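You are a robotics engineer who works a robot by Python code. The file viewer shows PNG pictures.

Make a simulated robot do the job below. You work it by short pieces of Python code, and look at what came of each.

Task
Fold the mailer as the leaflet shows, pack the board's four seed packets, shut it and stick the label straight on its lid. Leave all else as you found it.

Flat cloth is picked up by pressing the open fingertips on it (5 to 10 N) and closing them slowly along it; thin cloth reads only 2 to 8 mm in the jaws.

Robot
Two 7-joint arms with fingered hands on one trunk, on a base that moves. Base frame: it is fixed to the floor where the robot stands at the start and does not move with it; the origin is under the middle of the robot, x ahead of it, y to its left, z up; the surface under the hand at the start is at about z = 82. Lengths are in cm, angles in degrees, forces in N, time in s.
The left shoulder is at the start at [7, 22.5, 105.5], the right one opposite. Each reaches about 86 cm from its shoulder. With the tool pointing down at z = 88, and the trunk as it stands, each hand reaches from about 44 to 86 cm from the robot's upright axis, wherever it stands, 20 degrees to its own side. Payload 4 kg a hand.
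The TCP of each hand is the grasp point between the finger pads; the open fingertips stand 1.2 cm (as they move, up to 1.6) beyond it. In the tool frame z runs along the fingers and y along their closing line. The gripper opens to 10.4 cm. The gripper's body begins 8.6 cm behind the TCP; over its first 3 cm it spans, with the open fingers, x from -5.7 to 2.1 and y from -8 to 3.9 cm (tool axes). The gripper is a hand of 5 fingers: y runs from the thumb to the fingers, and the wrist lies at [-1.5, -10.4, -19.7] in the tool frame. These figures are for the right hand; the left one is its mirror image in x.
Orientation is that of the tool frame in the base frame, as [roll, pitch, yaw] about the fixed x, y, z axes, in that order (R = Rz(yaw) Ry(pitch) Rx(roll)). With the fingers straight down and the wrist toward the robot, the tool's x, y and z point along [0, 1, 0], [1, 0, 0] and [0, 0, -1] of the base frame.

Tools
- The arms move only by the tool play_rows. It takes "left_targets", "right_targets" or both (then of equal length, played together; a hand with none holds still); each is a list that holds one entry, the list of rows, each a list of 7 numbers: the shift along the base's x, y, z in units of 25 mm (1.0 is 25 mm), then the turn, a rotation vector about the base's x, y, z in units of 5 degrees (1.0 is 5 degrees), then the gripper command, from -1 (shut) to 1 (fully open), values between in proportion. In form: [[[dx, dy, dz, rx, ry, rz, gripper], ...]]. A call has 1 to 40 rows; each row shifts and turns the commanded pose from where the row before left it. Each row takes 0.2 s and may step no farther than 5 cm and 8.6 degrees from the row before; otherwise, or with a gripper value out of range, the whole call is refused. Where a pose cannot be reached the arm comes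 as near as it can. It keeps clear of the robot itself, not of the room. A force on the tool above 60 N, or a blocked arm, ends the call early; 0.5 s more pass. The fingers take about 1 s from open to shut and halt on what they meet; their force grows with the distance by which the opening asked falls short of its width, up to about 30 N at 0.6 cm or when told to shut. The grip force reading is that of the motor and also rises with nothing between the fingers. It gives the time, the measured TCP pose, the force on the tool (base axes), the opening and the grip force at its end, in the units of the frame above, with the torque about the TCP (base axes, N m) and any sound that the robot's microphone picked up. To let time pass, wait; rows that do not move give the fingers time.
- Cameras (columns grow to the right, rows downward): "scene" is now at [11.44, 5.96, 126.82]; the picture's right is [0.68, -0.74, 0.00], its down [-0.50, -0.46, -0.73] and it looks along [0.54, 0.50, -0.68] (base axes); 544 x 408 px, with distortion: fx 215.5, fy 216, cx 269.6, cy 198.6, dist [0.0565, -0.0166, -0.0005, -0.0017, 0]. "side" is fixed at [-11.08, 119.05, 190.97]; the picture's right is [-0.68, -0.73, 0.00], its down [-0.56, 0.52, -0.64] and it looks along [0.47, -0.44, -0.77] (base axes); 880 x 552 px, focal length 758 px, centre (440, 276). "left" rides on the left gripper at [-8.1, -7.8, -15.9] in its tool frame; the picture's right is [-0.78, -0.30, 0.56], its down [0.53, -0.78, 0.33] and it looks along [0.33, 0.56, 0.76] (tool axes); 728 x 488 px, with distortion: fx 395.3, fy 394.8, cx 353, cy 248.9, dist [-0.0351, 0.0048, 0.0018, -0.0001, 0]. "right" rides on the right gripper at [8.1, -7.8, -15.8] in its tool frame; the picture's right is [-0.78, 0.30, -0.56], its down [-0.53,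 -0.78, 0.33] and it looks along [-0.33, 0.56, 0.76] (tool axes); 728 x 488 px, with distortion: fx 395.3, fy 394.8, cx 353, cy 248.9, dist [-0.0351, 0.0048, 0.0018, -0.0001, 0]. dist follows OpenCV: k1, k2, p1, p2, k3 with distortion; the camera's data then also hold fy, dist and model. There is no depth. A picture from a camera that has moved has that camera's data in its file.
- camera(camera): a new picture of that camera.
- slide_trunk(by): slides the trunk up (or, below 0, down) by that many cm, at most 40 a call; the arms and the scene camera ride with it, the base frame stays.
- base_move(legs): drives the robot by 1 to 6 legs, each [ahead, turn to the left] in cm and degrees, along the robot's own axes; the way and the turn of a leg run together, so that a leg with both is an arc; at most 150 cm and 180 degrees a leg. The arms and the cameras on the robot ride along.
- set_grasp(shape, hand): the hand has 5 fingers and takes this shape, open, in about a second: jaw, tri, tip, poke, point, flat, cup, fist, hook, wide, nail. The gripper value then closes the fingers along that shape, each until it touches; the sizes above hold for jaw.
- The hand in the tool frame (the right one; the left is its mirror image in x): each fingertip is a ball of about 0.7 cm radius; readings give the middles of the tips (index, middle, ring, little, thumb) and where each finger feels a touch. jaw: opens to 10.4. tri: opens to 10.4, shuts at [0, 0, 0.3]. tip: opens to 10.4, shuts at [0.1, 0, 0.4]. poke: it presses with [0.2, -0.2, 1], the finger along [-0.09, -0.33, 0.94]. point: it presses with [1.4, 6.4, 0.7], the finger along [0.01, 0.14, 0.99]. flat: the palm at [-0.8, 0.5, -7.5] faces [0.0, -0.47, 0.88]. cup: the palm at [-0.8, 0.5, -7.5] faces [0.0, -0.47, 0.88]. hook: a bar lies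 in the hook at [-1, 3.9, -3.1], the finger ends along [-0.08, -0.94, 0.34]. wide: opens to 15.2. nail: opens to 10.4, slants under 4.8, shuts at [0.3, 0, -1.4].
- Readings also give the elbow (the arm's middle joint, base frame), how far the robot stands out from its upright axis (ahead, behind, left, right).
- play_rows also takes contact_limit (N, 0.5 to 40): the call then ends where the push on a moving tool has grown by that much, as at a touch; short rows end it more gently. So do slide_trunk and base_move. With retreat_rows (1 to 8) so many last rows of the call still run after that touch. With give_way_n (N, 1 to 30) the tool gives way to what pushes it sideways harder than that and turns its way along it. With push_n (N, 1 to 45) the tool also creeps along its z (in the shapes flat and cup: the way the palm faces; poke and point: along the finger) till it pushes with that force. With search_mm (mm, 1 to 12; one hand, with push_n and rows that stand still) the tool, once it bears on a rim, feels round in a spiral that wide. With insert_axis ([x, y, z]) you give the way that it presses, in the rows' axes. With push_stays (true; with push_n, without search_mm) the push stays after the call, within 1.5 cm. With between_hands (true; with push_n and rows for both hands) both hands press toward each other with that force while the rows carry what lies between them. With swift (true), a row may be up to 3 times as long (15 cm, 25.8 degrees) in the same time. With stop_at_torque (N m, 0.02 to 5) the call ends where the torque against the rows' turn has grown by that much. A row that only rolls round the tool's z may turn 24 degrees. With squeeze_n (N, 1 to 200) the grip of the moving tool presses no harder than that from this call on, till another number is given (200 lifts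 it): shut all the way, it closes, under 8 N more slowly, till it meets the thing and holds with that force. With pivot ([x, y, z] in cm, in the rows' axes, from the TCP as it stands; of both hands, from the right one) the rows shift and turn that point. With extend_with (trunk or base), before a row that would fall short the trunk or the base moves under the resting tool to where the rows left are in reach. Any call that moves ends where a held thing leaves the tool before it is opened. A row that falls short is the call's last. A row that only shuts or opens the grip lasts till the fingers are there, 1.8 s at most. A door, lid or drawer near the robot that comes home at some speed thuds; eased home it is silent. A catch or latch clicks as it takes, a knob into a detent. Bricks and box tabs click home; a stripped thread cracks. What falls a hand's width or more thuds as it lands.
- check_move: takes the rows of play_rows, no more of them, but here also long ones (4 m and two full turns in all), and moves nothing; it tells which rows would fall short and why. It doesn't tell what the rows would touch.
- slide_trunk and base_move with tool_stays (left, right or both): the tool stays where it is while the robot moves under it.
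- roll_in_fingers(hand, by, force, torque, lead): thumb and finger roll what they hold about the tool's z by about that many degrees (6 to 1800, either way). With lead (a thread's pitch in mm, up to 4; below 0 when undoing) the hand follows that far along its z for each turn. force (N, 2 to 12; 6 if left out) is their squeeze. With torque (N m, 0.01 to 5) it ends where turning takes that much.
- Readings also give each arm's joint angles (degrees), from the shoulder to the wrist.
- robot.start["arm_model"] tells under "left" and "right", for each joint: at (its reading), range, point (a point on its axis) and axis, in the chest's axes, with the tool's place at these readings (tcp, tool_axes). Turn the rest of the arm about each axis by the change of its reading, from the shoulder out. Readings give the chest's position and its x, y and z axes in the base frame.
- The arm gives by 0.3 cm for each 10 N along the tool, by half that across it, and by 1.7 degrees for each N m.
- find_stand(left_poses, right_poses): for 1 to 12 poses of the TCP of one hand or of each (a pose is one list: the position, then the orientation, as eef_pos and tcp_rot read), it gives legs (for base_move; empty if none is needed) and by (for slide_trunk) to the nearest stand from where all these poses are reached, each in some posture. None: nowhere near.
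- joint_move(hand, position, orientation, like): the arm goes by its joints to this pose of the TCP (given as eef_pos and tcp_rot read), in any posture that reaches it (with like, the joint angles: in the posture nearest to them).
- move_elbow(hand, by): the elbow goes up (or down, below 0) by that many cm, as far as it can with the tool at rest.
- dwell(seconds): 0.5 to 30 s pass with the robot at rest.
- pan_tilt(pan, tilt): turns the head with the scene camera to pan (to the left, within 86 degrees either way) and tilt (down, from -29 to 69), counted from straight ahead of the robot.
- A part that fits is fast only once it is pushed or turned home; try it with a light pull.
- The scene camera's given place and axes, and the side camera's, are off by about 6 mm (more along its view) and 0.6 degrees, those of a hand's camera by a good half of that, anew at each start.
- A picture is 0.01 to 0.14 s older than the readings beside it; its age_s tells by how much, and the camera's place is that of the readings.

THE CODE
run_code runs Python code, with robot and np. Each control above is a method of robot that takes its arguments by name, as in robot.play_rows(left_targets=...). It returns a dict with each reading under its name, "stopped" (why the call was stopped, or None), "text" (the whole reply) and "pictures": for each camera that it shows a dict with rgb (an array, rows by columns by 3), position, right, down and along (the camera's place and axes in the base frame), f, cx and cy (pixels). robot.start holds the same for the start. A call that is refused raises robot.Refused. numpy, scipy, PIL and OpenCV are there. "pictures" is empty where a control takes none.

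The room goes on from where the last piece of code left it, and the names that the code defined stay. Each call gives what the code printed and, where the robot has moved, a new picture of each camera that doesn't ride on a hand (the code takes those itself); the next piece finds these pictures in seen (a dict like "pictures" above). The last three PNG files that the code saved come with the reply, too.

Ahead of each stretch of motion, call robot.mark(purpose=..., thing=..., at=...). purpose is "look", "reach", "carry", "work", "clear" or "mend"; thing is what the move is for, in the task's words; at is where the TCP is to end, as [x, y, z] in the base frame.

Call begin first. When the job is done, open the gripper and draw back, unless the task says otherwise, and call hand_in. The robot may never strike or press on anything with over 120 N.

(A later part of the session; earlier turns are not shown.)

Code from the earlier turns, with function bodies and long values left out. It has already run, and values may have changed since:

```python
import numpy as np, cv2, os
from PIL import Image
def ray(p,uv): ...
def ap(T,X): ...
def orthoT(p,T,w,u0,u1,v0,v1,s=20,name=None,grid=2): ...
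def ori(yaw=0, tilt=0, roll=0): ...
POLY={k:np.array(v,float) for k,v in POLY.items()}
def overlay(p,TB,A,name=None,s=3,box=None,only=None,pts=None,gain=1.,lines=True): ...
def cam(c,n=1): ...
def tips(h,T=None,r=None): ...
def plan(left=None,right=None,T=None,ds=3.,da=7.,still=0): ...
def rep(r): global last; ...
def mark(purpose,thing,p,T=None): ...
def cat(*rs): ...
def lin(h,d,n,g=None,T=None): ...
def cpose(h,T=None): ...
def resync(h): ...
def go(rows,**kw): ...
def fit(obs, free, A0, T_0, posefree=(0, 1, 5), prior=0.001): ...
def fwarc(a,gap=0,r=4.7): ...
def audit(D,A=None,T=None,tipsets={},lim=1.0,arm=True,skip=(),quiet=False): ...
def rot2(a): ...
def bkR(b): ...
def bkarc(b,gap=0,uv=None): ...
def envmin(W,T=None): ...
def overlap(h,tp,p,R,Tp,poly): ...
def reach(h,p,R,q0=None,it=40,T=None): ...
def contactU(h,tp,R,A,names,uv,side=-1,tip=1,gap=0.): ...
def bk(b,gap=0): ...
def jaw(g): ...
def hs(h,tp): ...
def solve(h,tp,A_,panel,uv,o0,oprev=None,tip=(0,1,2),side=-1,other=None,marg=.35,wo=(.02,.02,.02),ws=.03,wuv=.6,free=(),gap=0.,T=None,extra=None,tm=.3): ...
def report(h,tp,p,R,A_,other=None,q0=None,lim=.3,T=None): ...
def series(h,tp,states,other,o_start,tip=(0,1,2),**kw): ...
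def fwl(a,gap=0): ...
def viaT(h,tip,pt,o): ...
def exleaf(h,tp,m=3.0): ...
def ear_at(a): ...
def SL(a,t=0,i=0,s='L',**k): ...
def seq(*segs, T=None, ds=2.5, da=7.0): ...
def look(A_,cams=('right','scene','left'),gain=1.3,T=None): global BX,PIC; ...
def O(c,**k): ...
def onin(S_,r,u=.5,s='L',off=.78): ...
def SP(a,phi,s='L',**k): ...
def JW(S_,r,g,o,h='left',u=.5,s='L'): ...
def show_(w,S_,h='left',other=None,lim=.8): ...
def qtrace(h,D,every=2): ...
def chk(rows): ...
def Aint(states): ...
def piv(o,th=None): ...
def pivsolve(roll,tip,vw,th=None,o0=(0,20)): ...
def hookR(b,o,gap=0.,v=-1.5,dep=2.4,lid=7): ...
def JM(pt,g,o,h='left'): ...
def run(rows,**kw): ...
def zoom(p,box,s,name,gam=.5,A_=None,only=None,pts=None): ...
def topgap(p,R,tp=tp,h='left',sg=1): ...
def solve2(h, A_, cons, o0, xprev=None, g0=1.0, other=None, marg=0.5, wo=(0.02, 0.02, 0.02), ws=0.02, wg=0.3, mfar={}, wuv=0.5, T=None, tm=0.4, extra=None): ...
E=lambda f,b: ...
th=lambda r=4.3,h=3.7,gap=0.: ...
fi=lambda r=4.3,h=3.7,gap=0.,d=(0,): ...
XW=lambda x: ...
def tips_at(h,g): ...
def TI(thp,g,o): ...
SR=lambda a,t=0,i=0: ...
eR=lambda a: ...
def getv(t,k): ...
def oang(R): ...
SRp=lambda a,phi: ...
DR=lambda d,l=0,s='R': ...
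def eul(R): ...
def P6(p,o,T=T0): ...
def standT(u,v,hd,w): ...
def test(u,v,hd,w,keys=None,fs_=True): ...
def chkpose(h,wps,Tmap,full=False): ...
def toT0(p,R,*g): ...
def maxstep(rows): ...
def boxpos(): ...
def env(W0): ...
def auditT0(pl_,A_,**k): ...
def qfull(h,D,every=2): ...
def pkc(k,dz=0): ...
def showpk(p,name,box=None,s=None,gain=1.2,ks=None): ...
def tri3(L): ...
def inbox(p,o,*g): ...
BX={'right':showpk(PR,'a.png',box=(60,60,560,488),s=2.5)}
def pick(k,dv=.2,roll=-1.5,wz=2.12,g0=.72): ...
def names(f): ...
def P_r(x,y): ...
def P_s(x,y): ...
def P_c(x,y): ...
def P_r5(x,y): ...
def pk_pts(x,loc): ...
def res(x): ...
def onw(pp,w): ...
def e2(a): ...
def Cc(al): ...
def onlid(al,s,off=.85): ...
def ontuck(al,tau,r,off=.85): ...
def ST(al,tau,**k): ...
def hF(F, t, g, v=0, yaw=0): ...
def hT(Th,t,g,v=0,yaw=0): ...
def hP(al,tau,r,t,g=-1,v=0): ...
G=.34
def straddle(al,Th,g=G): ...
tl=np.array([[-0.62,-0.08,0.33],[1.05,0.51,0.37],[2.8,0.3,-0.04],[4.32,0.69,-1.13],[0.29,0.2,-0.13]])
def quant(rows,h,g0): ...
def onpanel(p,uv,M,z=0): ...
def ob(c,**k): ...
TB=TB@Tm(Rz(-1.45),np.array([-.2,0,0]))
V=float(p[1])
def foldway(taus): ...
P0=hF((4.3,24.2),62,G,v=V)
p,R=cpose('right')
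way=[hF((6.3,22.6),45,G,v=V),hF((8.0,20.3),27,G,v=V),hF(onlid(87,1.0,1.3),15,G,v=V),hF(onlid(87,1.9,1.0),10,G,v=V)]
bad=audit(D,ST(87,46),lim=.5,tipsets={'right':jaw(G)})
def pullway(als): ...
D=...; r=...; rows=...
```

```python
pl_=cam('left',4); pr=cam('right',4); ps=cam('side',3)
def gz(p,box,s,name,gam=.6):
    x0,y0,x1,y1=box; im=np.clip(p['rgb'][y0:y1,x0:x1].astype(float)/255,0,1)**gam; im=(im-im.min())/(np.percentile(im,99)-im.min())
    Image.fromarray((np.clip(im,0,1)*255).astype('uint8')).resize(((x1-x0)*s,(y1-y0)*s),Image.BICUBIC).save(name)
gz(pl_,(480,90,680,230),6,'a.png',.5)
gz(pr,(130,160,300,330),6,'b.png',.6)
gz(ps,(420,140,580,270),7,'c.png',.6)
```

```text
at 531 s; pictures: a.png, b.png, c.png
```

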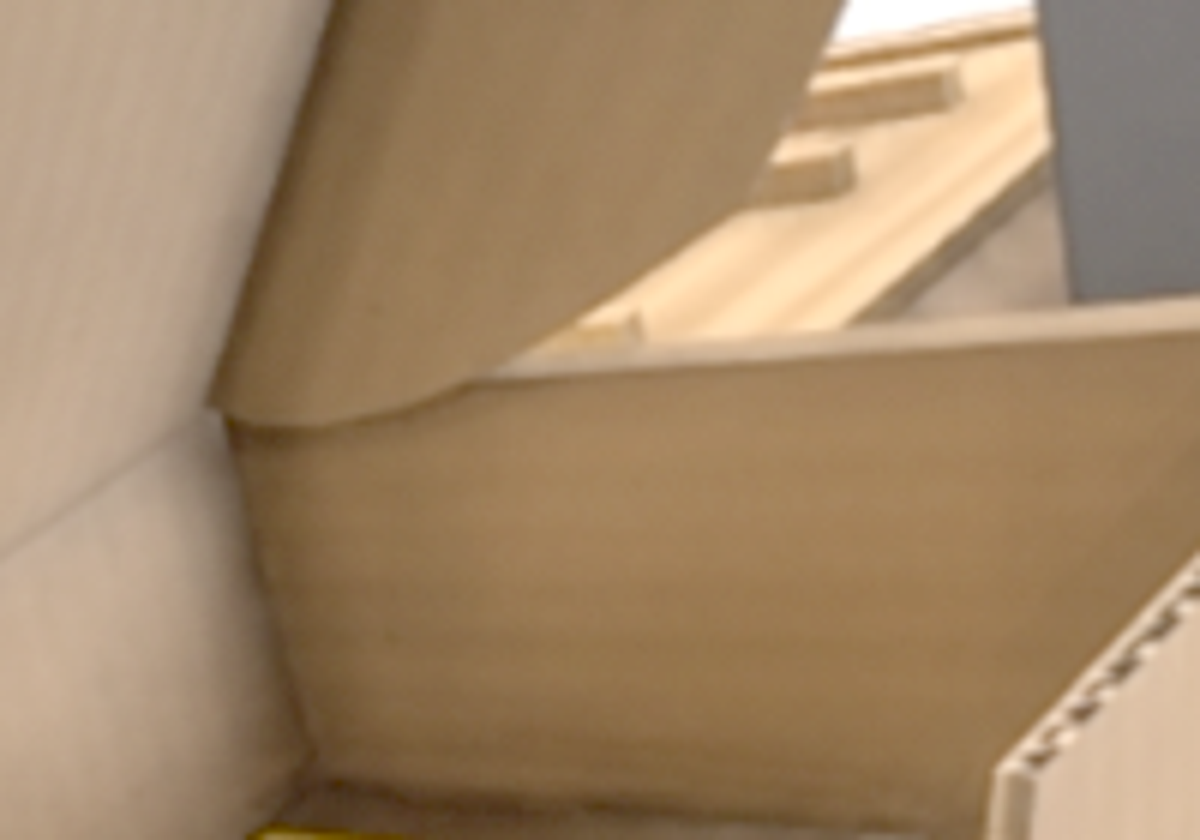

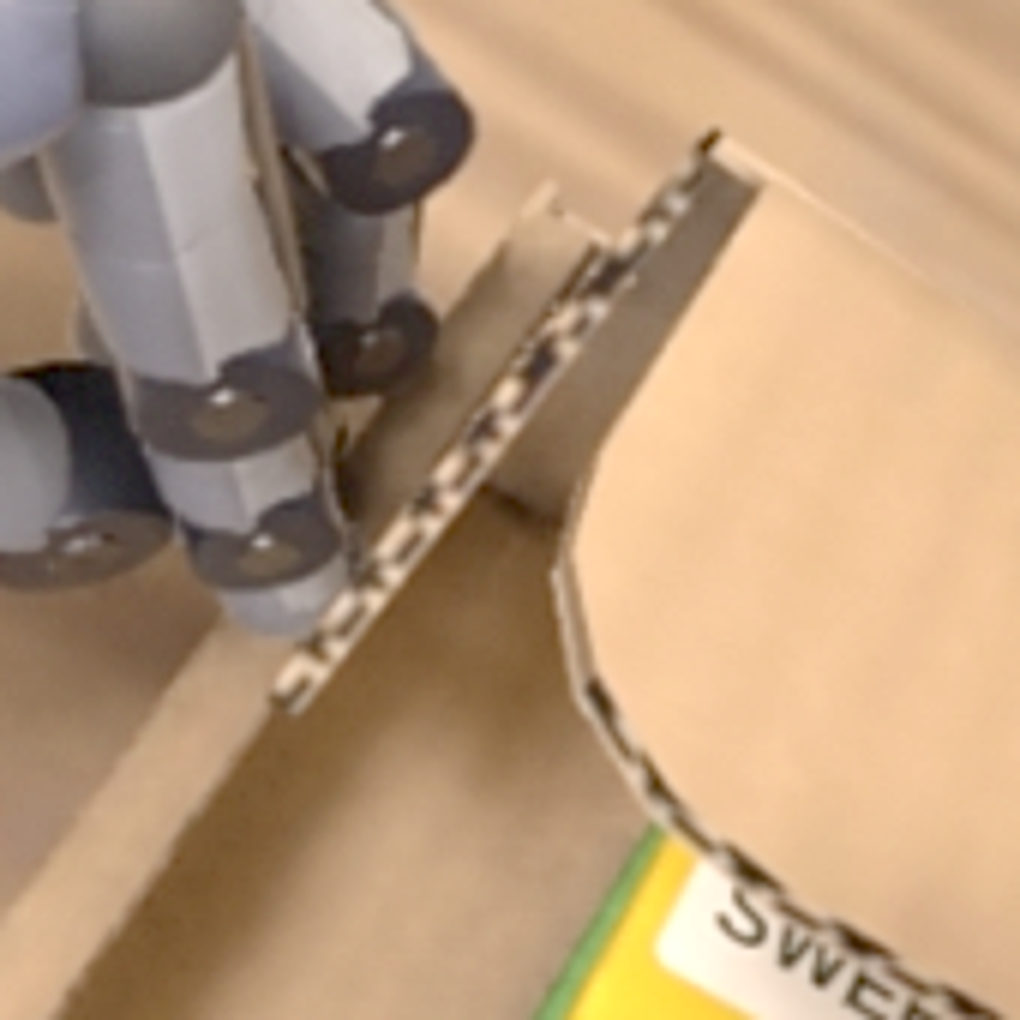

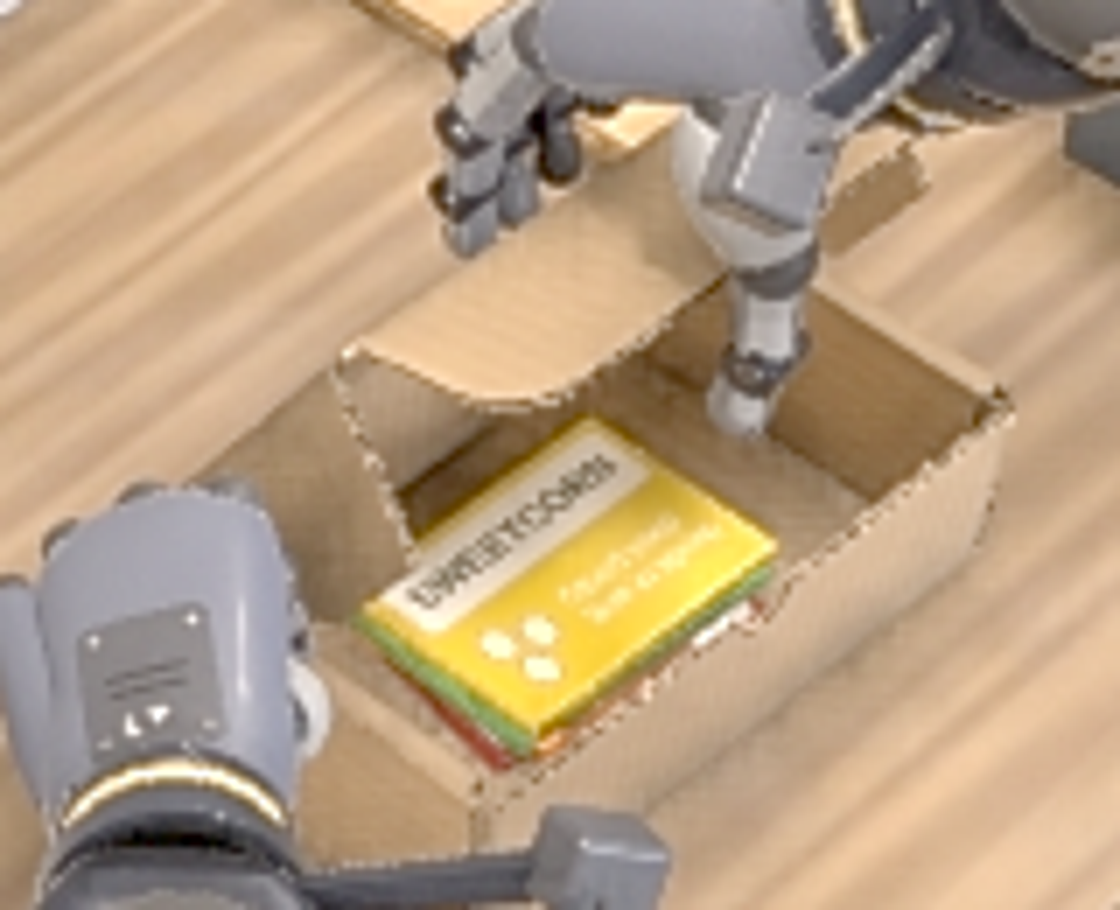

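```python
def px(c,x,y):
    (x0,y0,_,_),s=BX[c]; return np.array([x0+(x+.5)/s-.5,y0+(y+.5)/s-.5])
def edge_pt(p,uv,v_guess=None):
    # ray in box frame, as a line in the u-w plane
    Mi=np.linalg.inv(TB); o=ap(Mi,np.array(p['position'],float)); d=Mi[:3,:3]@ray(p,np.array(uv,float)); return o[[0,2]],d[[0,2]]/np.linalg.norm(d[[0,2]])
def meet(ls):
    M=np.zeros((2,2)); b=np.zeros(2)
    for o,d in ls: Pj=np.eye(2)-np.outer(d,d); M+=Pj; b+=Pj@o
    return np.linalg.solve(M,b)
def Psd(x,y): return (420+(x+.5)/7-.5,140+(y+.5)/7-.5)
tipL=[edge_pt(PIC['right'],px('right',*q)) for q in [(530,434),(700,530),(1100,757)]]+[edge_pt(PIC['left'],px('left',*q)) for q in [(325,5)]]
tipS=[edge_pt(ps,Psd(620,362)),edge_pt(ps,Psd(700,300))]
print('tip',np.round(meet(tipL),2),np.round(meet(tipL+tipS),2))
crL=[edge_pt(PIC['right'],px('right',476,62)),edge_pt(PIC['left'],px('left',57,222))]
C_=meet(crL); print('crease',np.round(C_,2),'model',np.round(Cc(56),2))
T_=meet(tipL); print('psi',np.degrees(np.arctan2(*(T_-C_)[::-1])),np.linalg.norm(T_-C_))
fw=[edge_pt(PIC['right'],px('right',300,680)),edge_pt(PIC['right'],px('right',700,862)),edge_pt(PIC['left'],px('left',640,695)),edge_pt(PIC['left'],px('left',900,415))]
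print('front wall top',np.round(meet(fw),2))
for o,d in fw: print(np.round(o+d*(6.2-o[1])/d[1],2))
```

```text
tip [-6.31 18.13] [-6.34 18.12]
crease [-0.72 17.08] model [-0.32 16.8 ]
psi 169.29440450481087 5.69429433975142
front wall top [-7.61  6.6 ]
[-7.51  6.2 ]
[-7.53  6.2 ]
[-7.26  6.2 ]
[-7.35  6.2 ]
at 531 s; pictures: none, as the robot has not moved
```

```python
Hh=np.array([6.9,6.2]); LL=13.05
V2=4.2
way=[hF(onlid(al,s,.72),t,G,v=v) for al,s,t,v in ((49,1.6,4.5,2.6),(43,1.4,3.5,3.1),(38,1.4,2.5,3.6),(33,1.5,1.5,4.0),(29,1.8,0.5,V2))]
rows,D=plan(right=way,ds=2,da=7)
n=len(rows['right_targets'][0])
als=np.linspace(55,29,n+1)
bad=audit(D,ST(29,45),lim=.5,skip=('tuck','lid','dustL','dustR'),tipsets={'right':jaw(G)}); print(chk(rows),qtrace('right',D,2))
r=run(lin('left',(0,0,-.45),1))
mark('work','mailer: shut the lid',way[-1][0])
r=go(rows,contact_limit=7)
print(np.round(tips('right',TB),2).tolist()); print(np.round(tips('left',TB),2).tolist())
look(ST(29,45))
```

```text
rows 3 {}
every row is in reach [[5, -37, -18, -96, 54], [3, -39, -21, -97, 54]]
t 531.4 stopped: None
  left tcp [ 0.36 11.18  6.95] F [-2.5  2.9 24.2] gap 0.0 gripF 4.8 q [50, 26, -100, 76, 52, 17, 20]
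  right tcp [-3.01  2.07 15.61] F [ 1.3 -0.4  1.6] gap 6.98 gripF 0.0 q [6, 19, -36, 126, -17, -96, 54]
  >> right_touch: [[0.6, 3.75, 0.7], [-1.06, 3.6, 0.73], -, -, -] | left joints allow a turn about the tool's z of: [270.0, -10.0]
t 532.8 stopped: stopped in row 2 (right hand): the force on the tool changed by as much as was asked; the commanded pose now lies on the row's line, as far along as the tool got
  left tcp [ 0.48 11.06  7.02] F [0.2 0.1 3.9] gap 0.0 gripF 4.8 q [50, 26, -99, 77, 52, 17, 20]
  right tcp [-3.78  2.35 15.75] F [ 1.6 -0.9  0.3] gap 6.79 gripF 0.0 q [5, 18, -37, 127, -18, -97, 54]
  >> right_touch: [[0.74, 3.42, 0.69], -, -, -, -] | right joints allow a turn about the tool's z of: [40.0, -280.0] | stopped in row 2 (right hand): the force on the tool changed by as much as was asked; the commanded pose now lies on the row's line, as far along as the tool got
[[0.17, 3.07, 15.69], [0.2, 1.42, 15.66], [0.45, -0.32, 16.13], [0.49, -1.83, 17.29], [-8.08, 2.3, 15.21]]
[[0.03, 10.47, 6.95], [1.81, 11.31, 6.68], [2.31, 13.02, 6.29], [3.04, 14.78, 6.82], [0.79, 11.19, 7.04]]
{'right': ((89, 163, 483, 488), 3.299), 'scene': ((267, 186, 369, 277), 6), 'left': ((299, 37, 728, 488), 2.439)}
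at 533 s; pictures: scene, side, a.png, b.png, c.png
```

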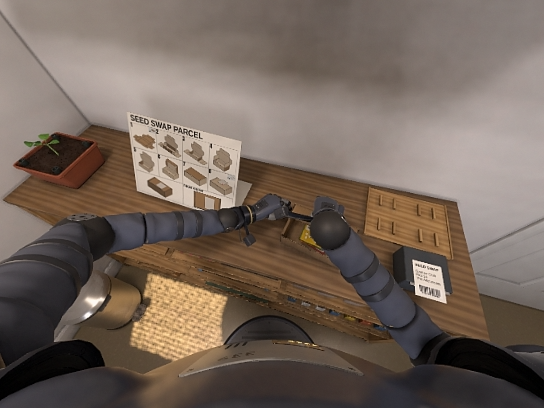

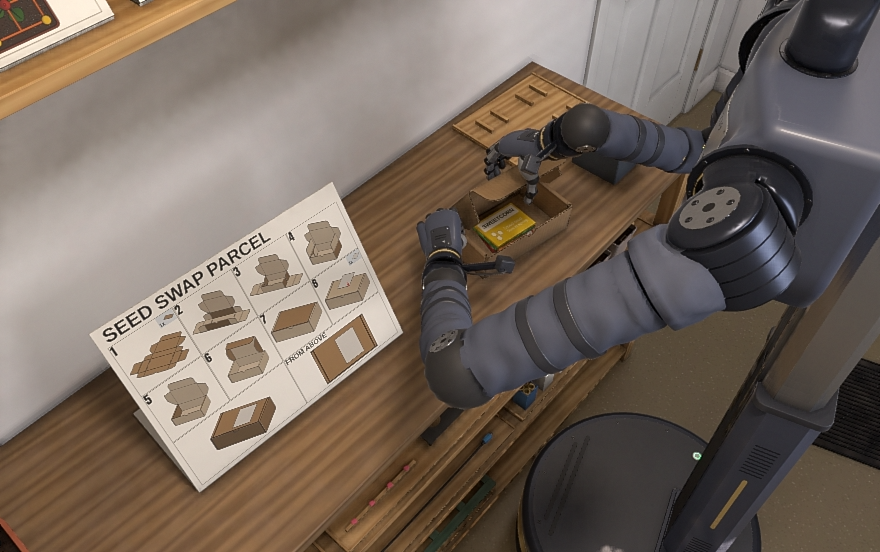

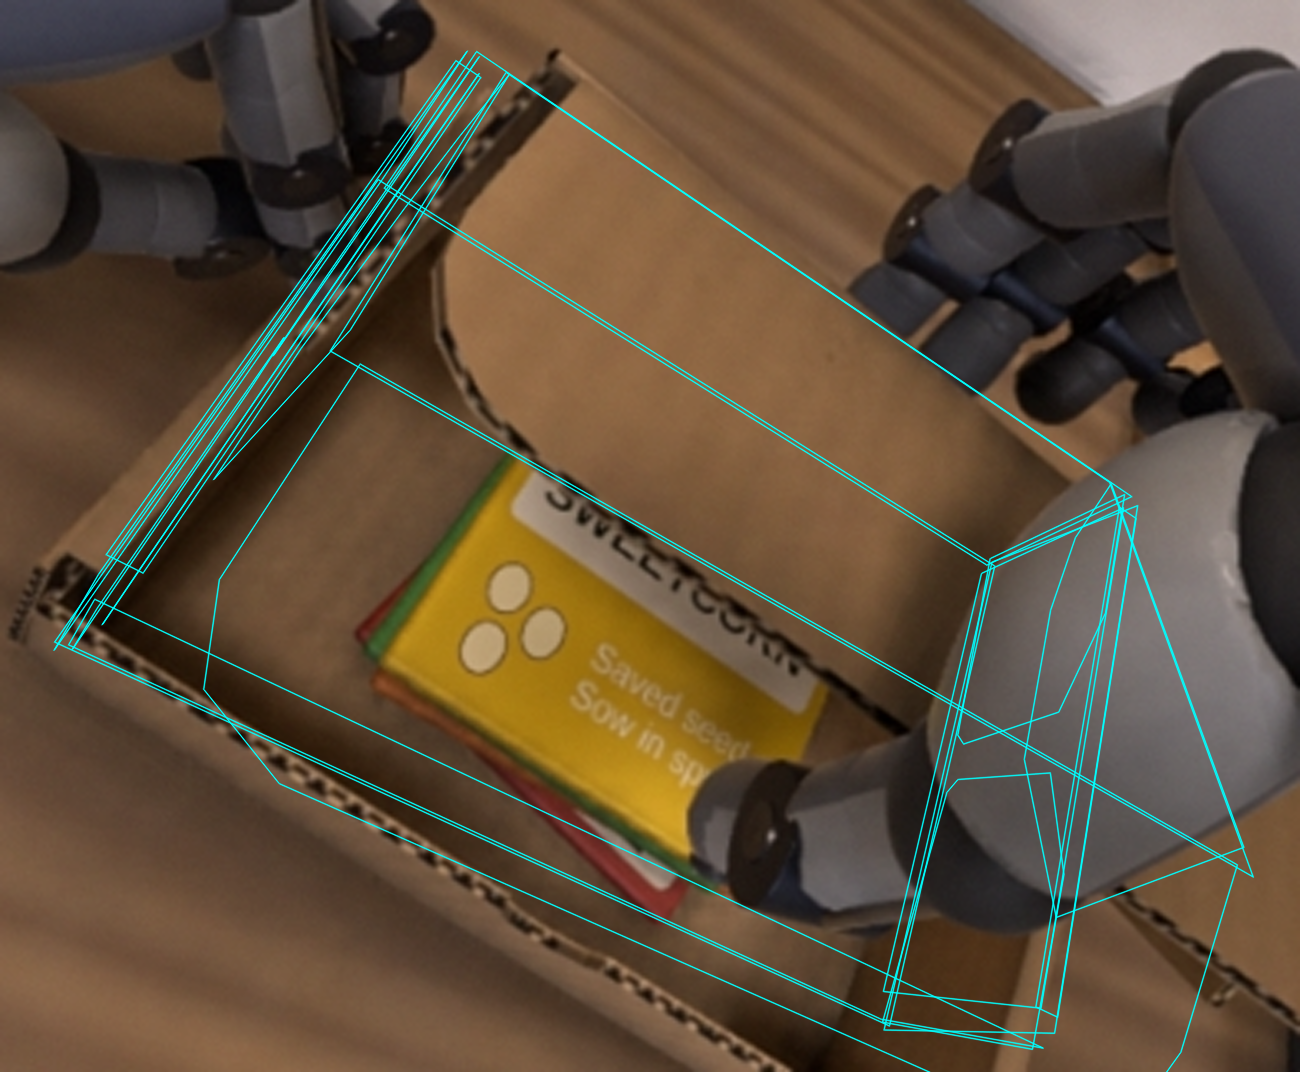

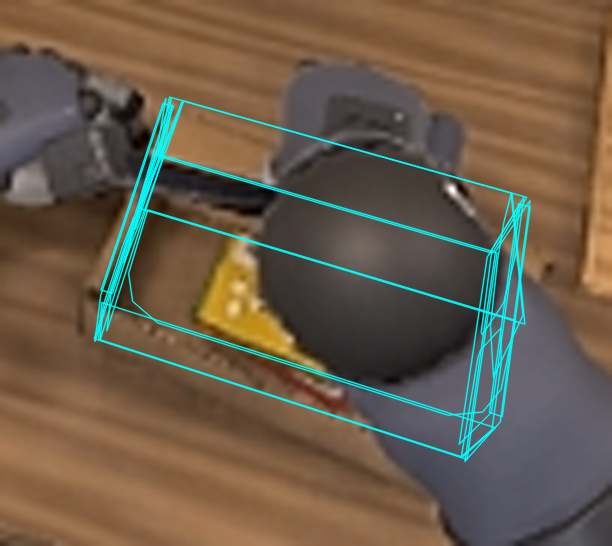

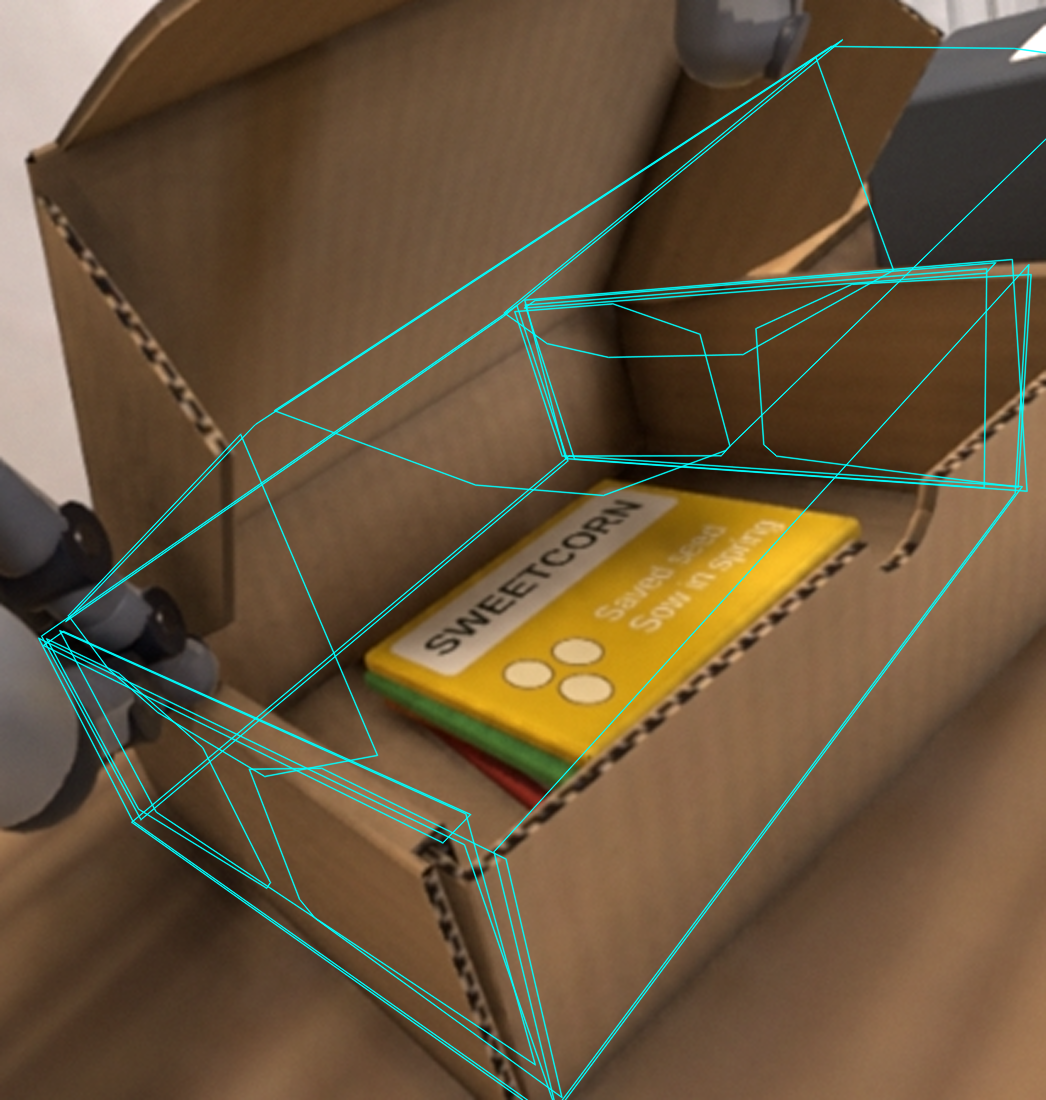

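```python
obs=O('left',fwL=(468,876),lidL=(30,158),dustL=(226,452),dustL2=(226,625),dustR=(942,32),notchL=(862,545),notchR=(930,480))+O('right',lidL=(556,55),fwL=(45,605),dustL=(305,332),dustR=(1222,1000))
TBn,An=fit(obs,['lid','dustL','dustR'],ST(54,45),TB)
pl_=cam('left',4); pr=cam('right',4)
gz(pl_,(300,200,450,370),6,'a.png',.55)
gz(pr,(110,160,280,330),6,'b.png',.6)
gz(pl_,(520,80,720,220),6,'c.png',.5)
print(np.round(tips('left',TBn),2).tolist()); print(np.round(tips('right',TBn),2).tolist())
```

```text
pose [-1.48 -0.14  0.    0.    0.   -7.42] {'lid': 39.2, 'dustL': 89.1, 'dustR': 76.5} res [ 4.7  9.8 13.   1.1  7.3  2.3  3.6  4.5  6.2  8.7  5.9]
[[0.12, 10.72, 6.95], [1.78, 11.79, 6.68], [2.06, 13.55, 6.29], [2.56, 15.38, 6.82], [0.79, 11.53, 7.04]]
[[1.22, 3.4, 15.69], [1.47, 1.77, 15.66], [1.94, 0.08, 16.13], [2.17, -1.42, 17.29], [-6.85, 1.57, 15.21]]
at 533 s; pictures: a.png, b.png, c.png
```

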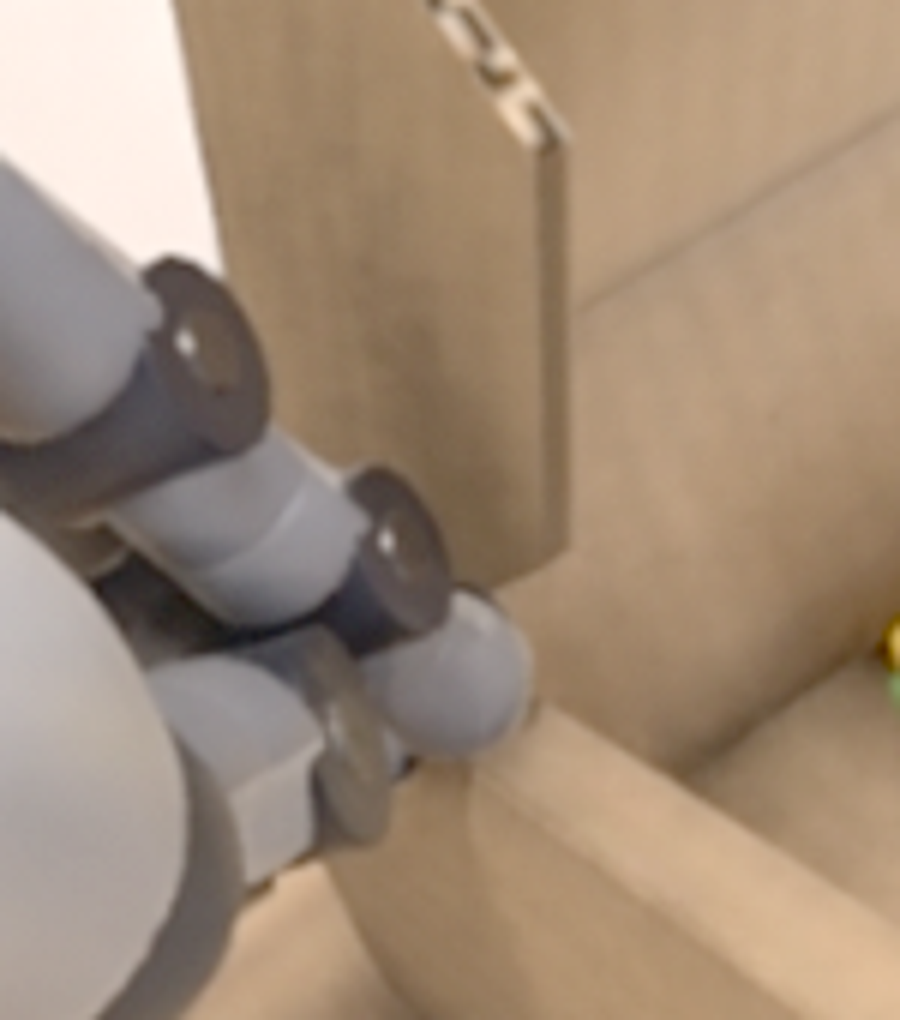

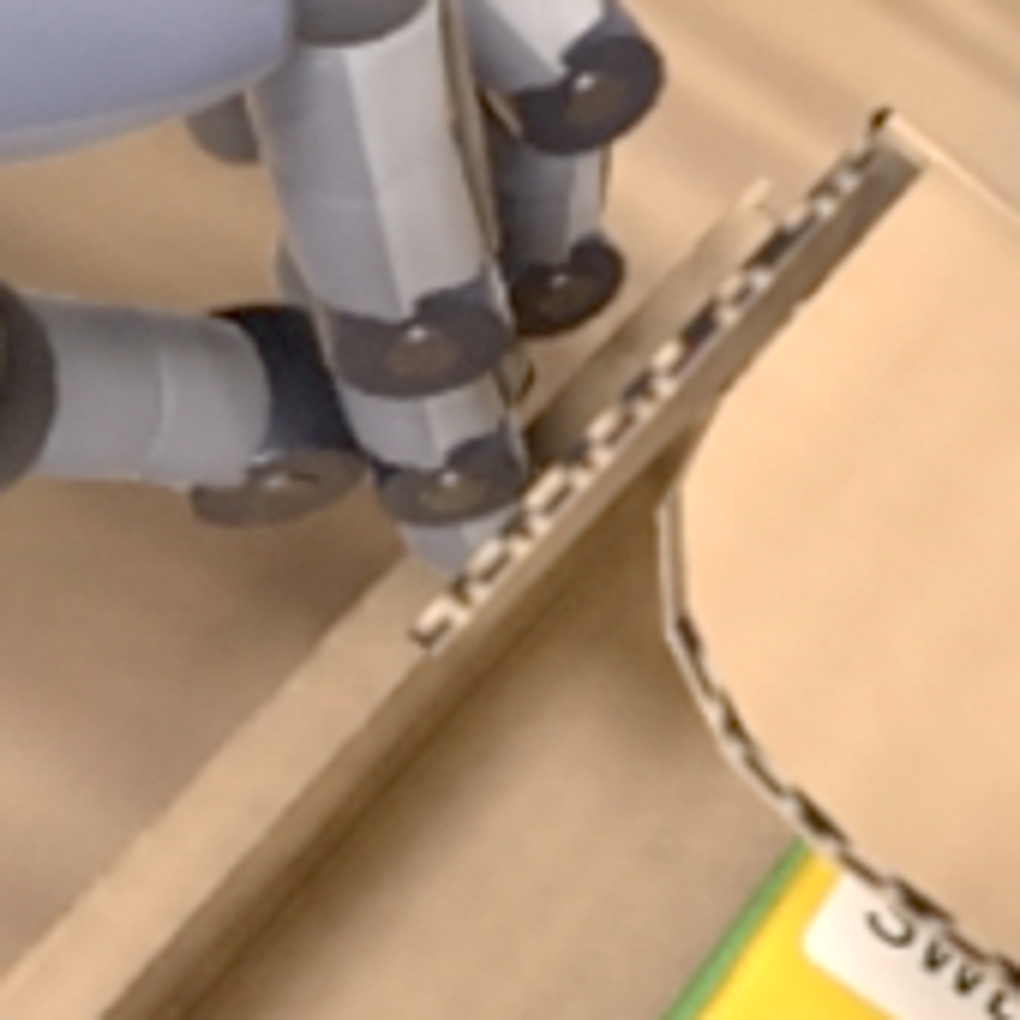

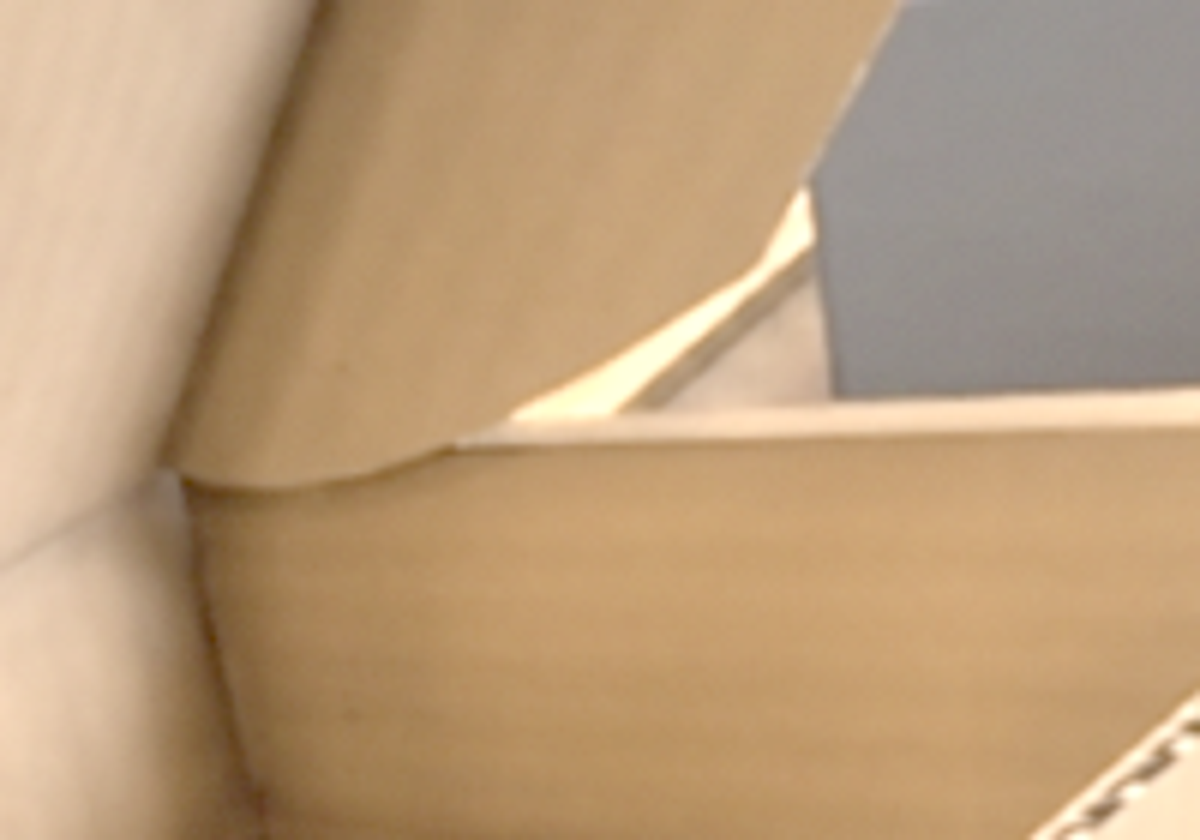

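```python
orthoT(pl_,TBn,6.45,-9,4,-4,14,s=55,name='a.png',grid=1)
orthoT(pr,TBn,6.45,-9,9,-13,14,s=45,name='b.png',grid=1)
pc=cam('scene',3); overlay(pc,TBn,An,'c.png',s=3,gain=1.3)
```

```text
at 533 s; pictures: a.png, b.png, c.png
```

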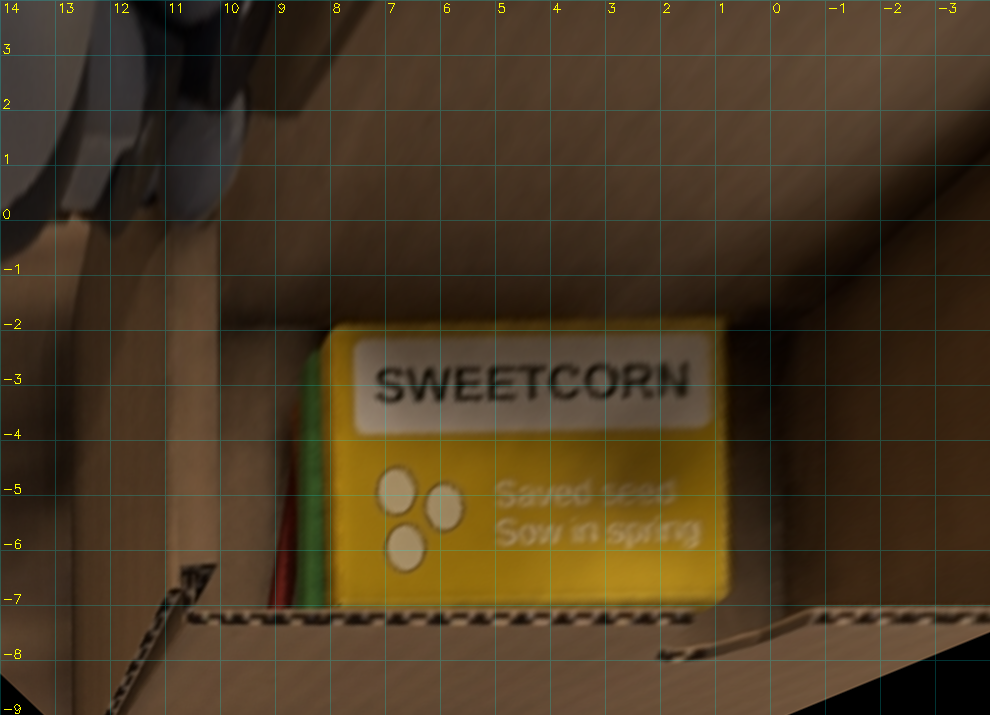

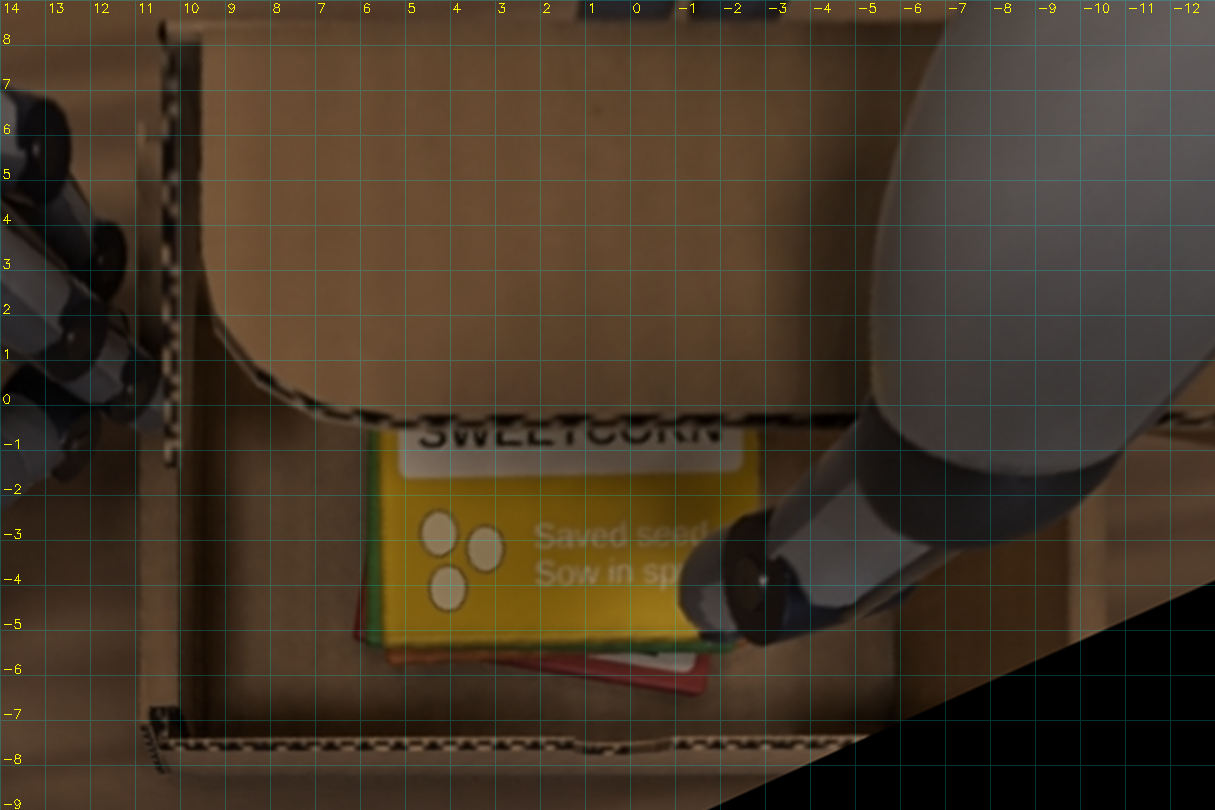

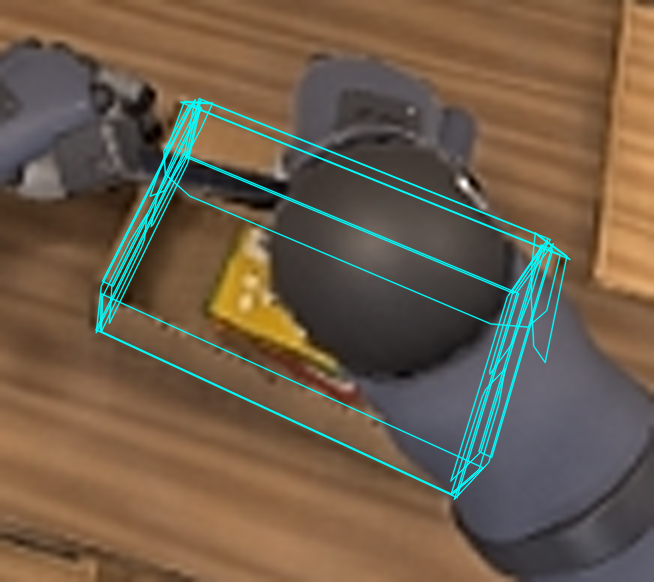

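```python
TB=TBn; resync('left'); resync('right')
pL,RL=cpose('left'); print(np.round(pL,2),oang(RL),np.round(cpose('right')[0],2),oang(cpose('right')[1]))
tlc=np.array(last['left_fingertips']); 
RH2=ori(-35,36,-16); pH2=np.array([-5.5,10.62,7.05])-RH2@tl[0]; print(np.round(pH2+tl@RH2.T,2).tolist())
rb=hF(onlid(65,1.6,.72),6,G,v=3.6)
mark('mend','mailer: shift the holding finger',pH2)
rows,D=seq(dict(right=[hF(onlid(60,1.6,.72),5,G,v=3.0,yaw=4),rb],n=3),dict(left=[(pL+np.array([0,.1,.8]),RL),(pH2+np.array([.8,.1,.9]),RH2),(pH2+np.array([0,0,.5]),RH2)],ds=2.2),dict(left=[(pH2+np.array([0,0,-.15]),RH2)],n=1))
for x in rows['right_targets'][0]: x[6]=G
bad=audit(D,ST(65,45),lim=.5,tipsets={'right':jaw(G)}); print(chk(rows),maxstep(rows))
r=go(rows)
print(np.round(tips('left',TB),2).tolist()); print(np.round(tips('right',TB),2).tolist())
look(ST(65,45),cams=('right','left'))
```

```text
[ 0.44 11.54  6.83] [-33.  36. -16.] [-2.83  2.17 15.78] [7. 3. 0.]
[[-5.5, 10.62, 7.05], [-4.12, 11.72, 6.89], [-3.46, 13.38, 6.61], [-2.71, 15.01, 7.26], [-4.95, 11.48, 7.32]]
rows 7 {'left sideL': (-0.34, 'index', 0), 'left topL': (-0.34, 'index', 0), 'left innerL': (0.01, 'index', 7), 'left dustL': (0.09, 'index', 0), 'right lid': (-0.89, 'index', 0), 'right tuck': (-0.66, 'index', 0), 'left earFL': (0.13, 'index', 7)}
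every row is in reach [('left_targets', 2.2, 0.8, 7), ('right_targets', 0.8, 2.6, 7)]
t 535.3 stopped: None
  left tcp [-5.16 11.31  7.16] F [0.1 0.7 3.2] gap 0.0 gripF 5.3 q [44, 34, -96, 87, 51, 14, 15]
  right tcp [-1.41  3.59 16.67] F [0.9 0.3 0.6] gap 7.12 gripF 0.0 q [8, 13, -38, 124, -24, -101, 57]
  >> right_touch: [[0.7, 3.53, 0.56], -, -, -, -] | left joints allow a turn about the tool's z of: [270.0, -10.0] | right joints allow a turn about the tool's z of: [40.0, -280.0]
[[-5.37, 10.6, 7.03], [-3.9, 11.8, 6.73], [-3.55, 13.46, 6.44], [-3.14, 15.21, 6.92], [-4.87, 11.47, 7.18]]
[[2.81, 4.21, 16.78], [2.95, 2.55, 16.77], [2.84, 0.96, 17.18], [2.84, -0.56, 18.35], [-5.68, 3.51, 15.99]]
{'right': ((81, 176, 575, 488), 2.632), 'left': ((233, 0, 671, 446), 2.466)}
at 535 s; pictures: scene, side, a.png, b.png
```

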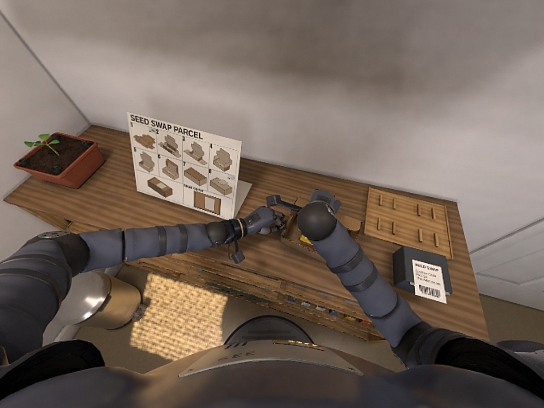

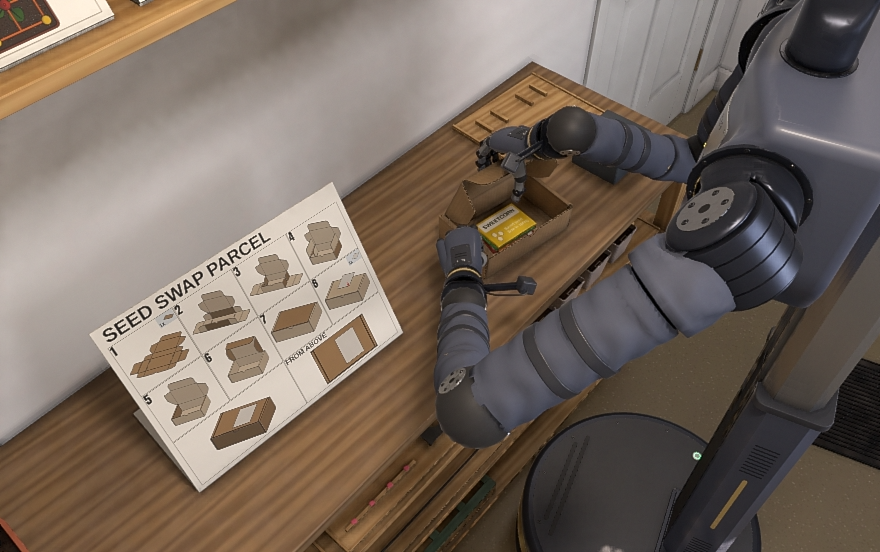

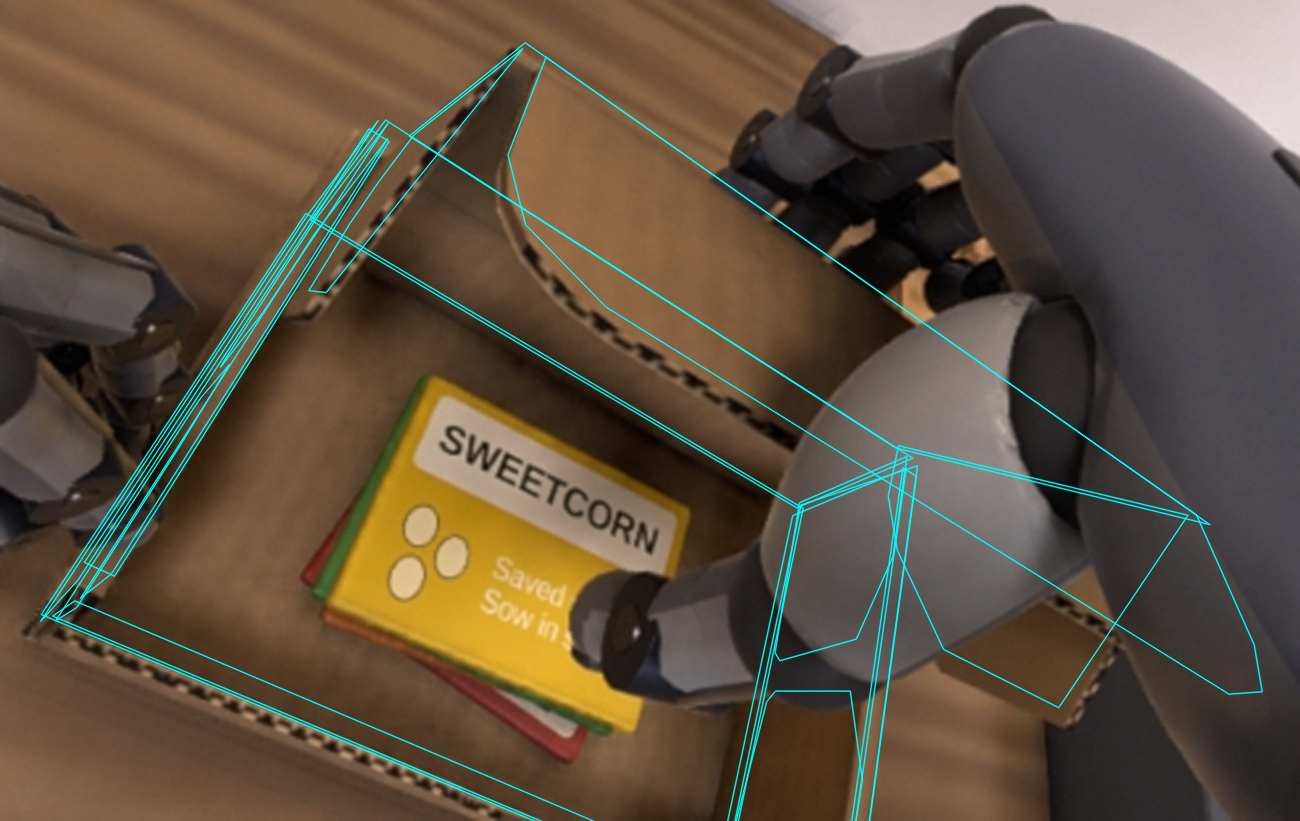

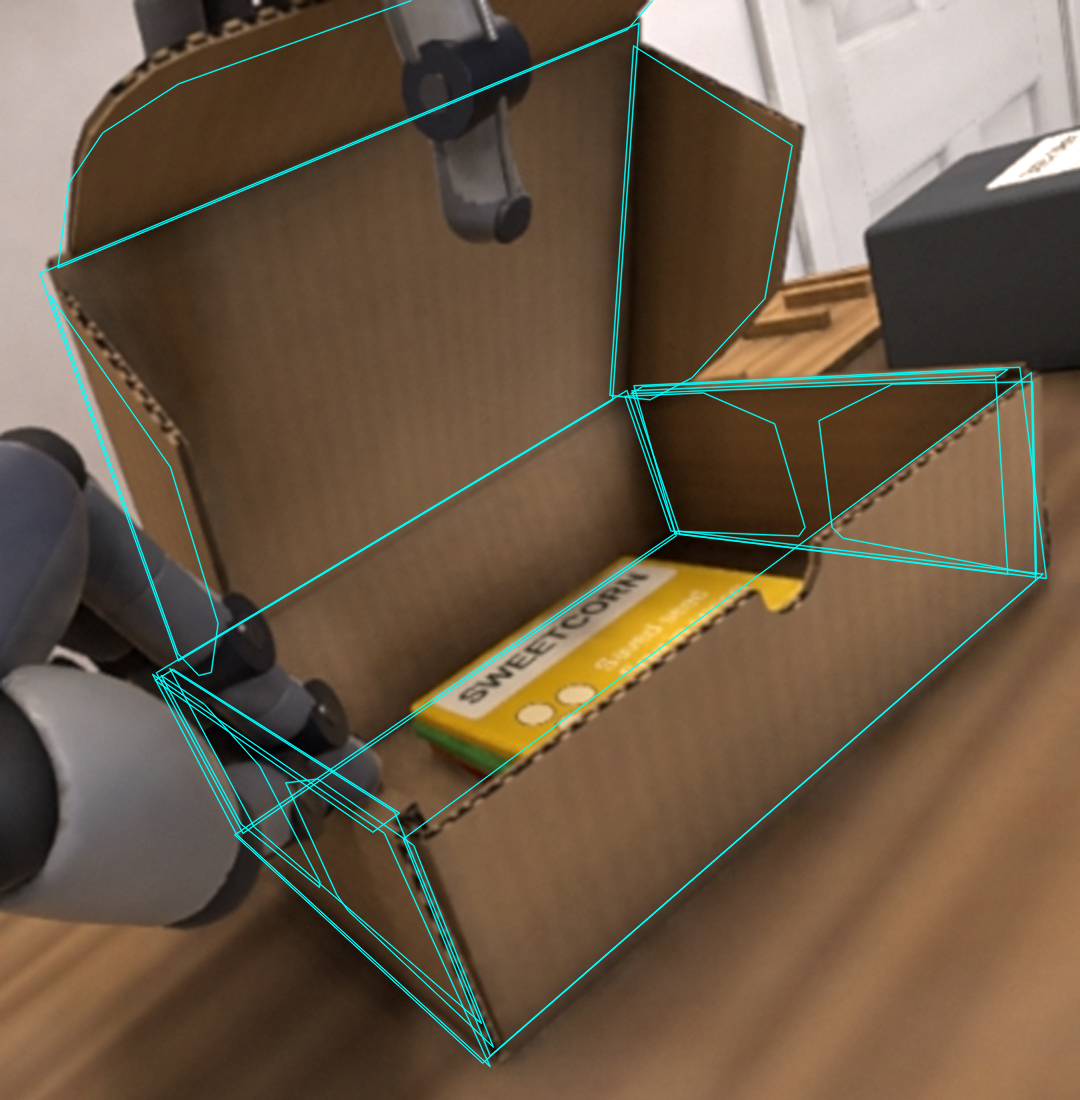

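```python
mark('work','mailer: hold the left wall down',pH2)
r=run(cat(lin('left',(0,0,-1.2),2)))
try:
    r=run(lin('left',(0,0,0),2),push_n=23,insert_axis=[0,0,-1],push_stays=True)
except robot.Refused as e: print('refused',e)
print(np.round(tips('left',TB),2).tolist()); print(last['text'].split('\n')[-3:])
pl_=cam('left',3); pr=cam('right',3)
orthoT(pr,TB,6.45,-9,9,-13,14,s=45,name='b.png',grid=1)
```

```text
t 536.0 stopped: None
  left tcp [-5.16 11.32  7.  ] F [-2.3  3.4 19.3] gap 0.0 gripF 5.1 q [44, 33, -96, 86, 51, 16, 15]
  right tcp [-1.57  3.56 16.85] F [ 2.1 -0.2  0.1] gap 7.11 gripF 0.1 q [8, 13, -38, 124, -24, -101, 57]
  >> right_touch: [[0.58, 3.66, 0.7], [-1.14, 3.62, 0.65], -, -, -] | left joints allow a turn about the tool's z of: [260.0, -10.0]
t 536.5 stopped: None
  left tcp [-5.16 11.32  6.99] F [-2.2  4.1 21.9] gap 0.0 gripF 4.7 q [44, 33, -96, 86, 50, 17, 16]
  right tcp [-1.59  3.56 16.83] F [2.1 0.1 0.3] gap 7.07 gripF 0.1 q [8, 13, -38, 124, -24, -101, 57]
  >> left_mean force: [-2.69, 4.29, 21.54] | left_still pressing with: 23 | right_mean force: [0.91, 0.2, -0.01] | right_touch: [[0.56, 3.68, 0.65], -, -, -, -] | left joints allow a turn about the tool's z of: [260.0, -10.0]
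[[-5.26, 10.62, 6.9], [-3.82, 11.74, 6.7], [-3.53, 13.46, 6.27], [-3.13, 15.22, 6.74], [-4.78, 11.51, 7.13]]
['chest position: [7.92, 39.31, 134.87]', 'chest axes: [[0.9307, 0.3659, 0.002], [-0.3659, 0.9307, -0.0011], [-0.0023, 0.0003, 1.0]]', 'head pan, tilt: [0.0, 55.9]']
at 537 s; pictures: scene, side, b.png
```

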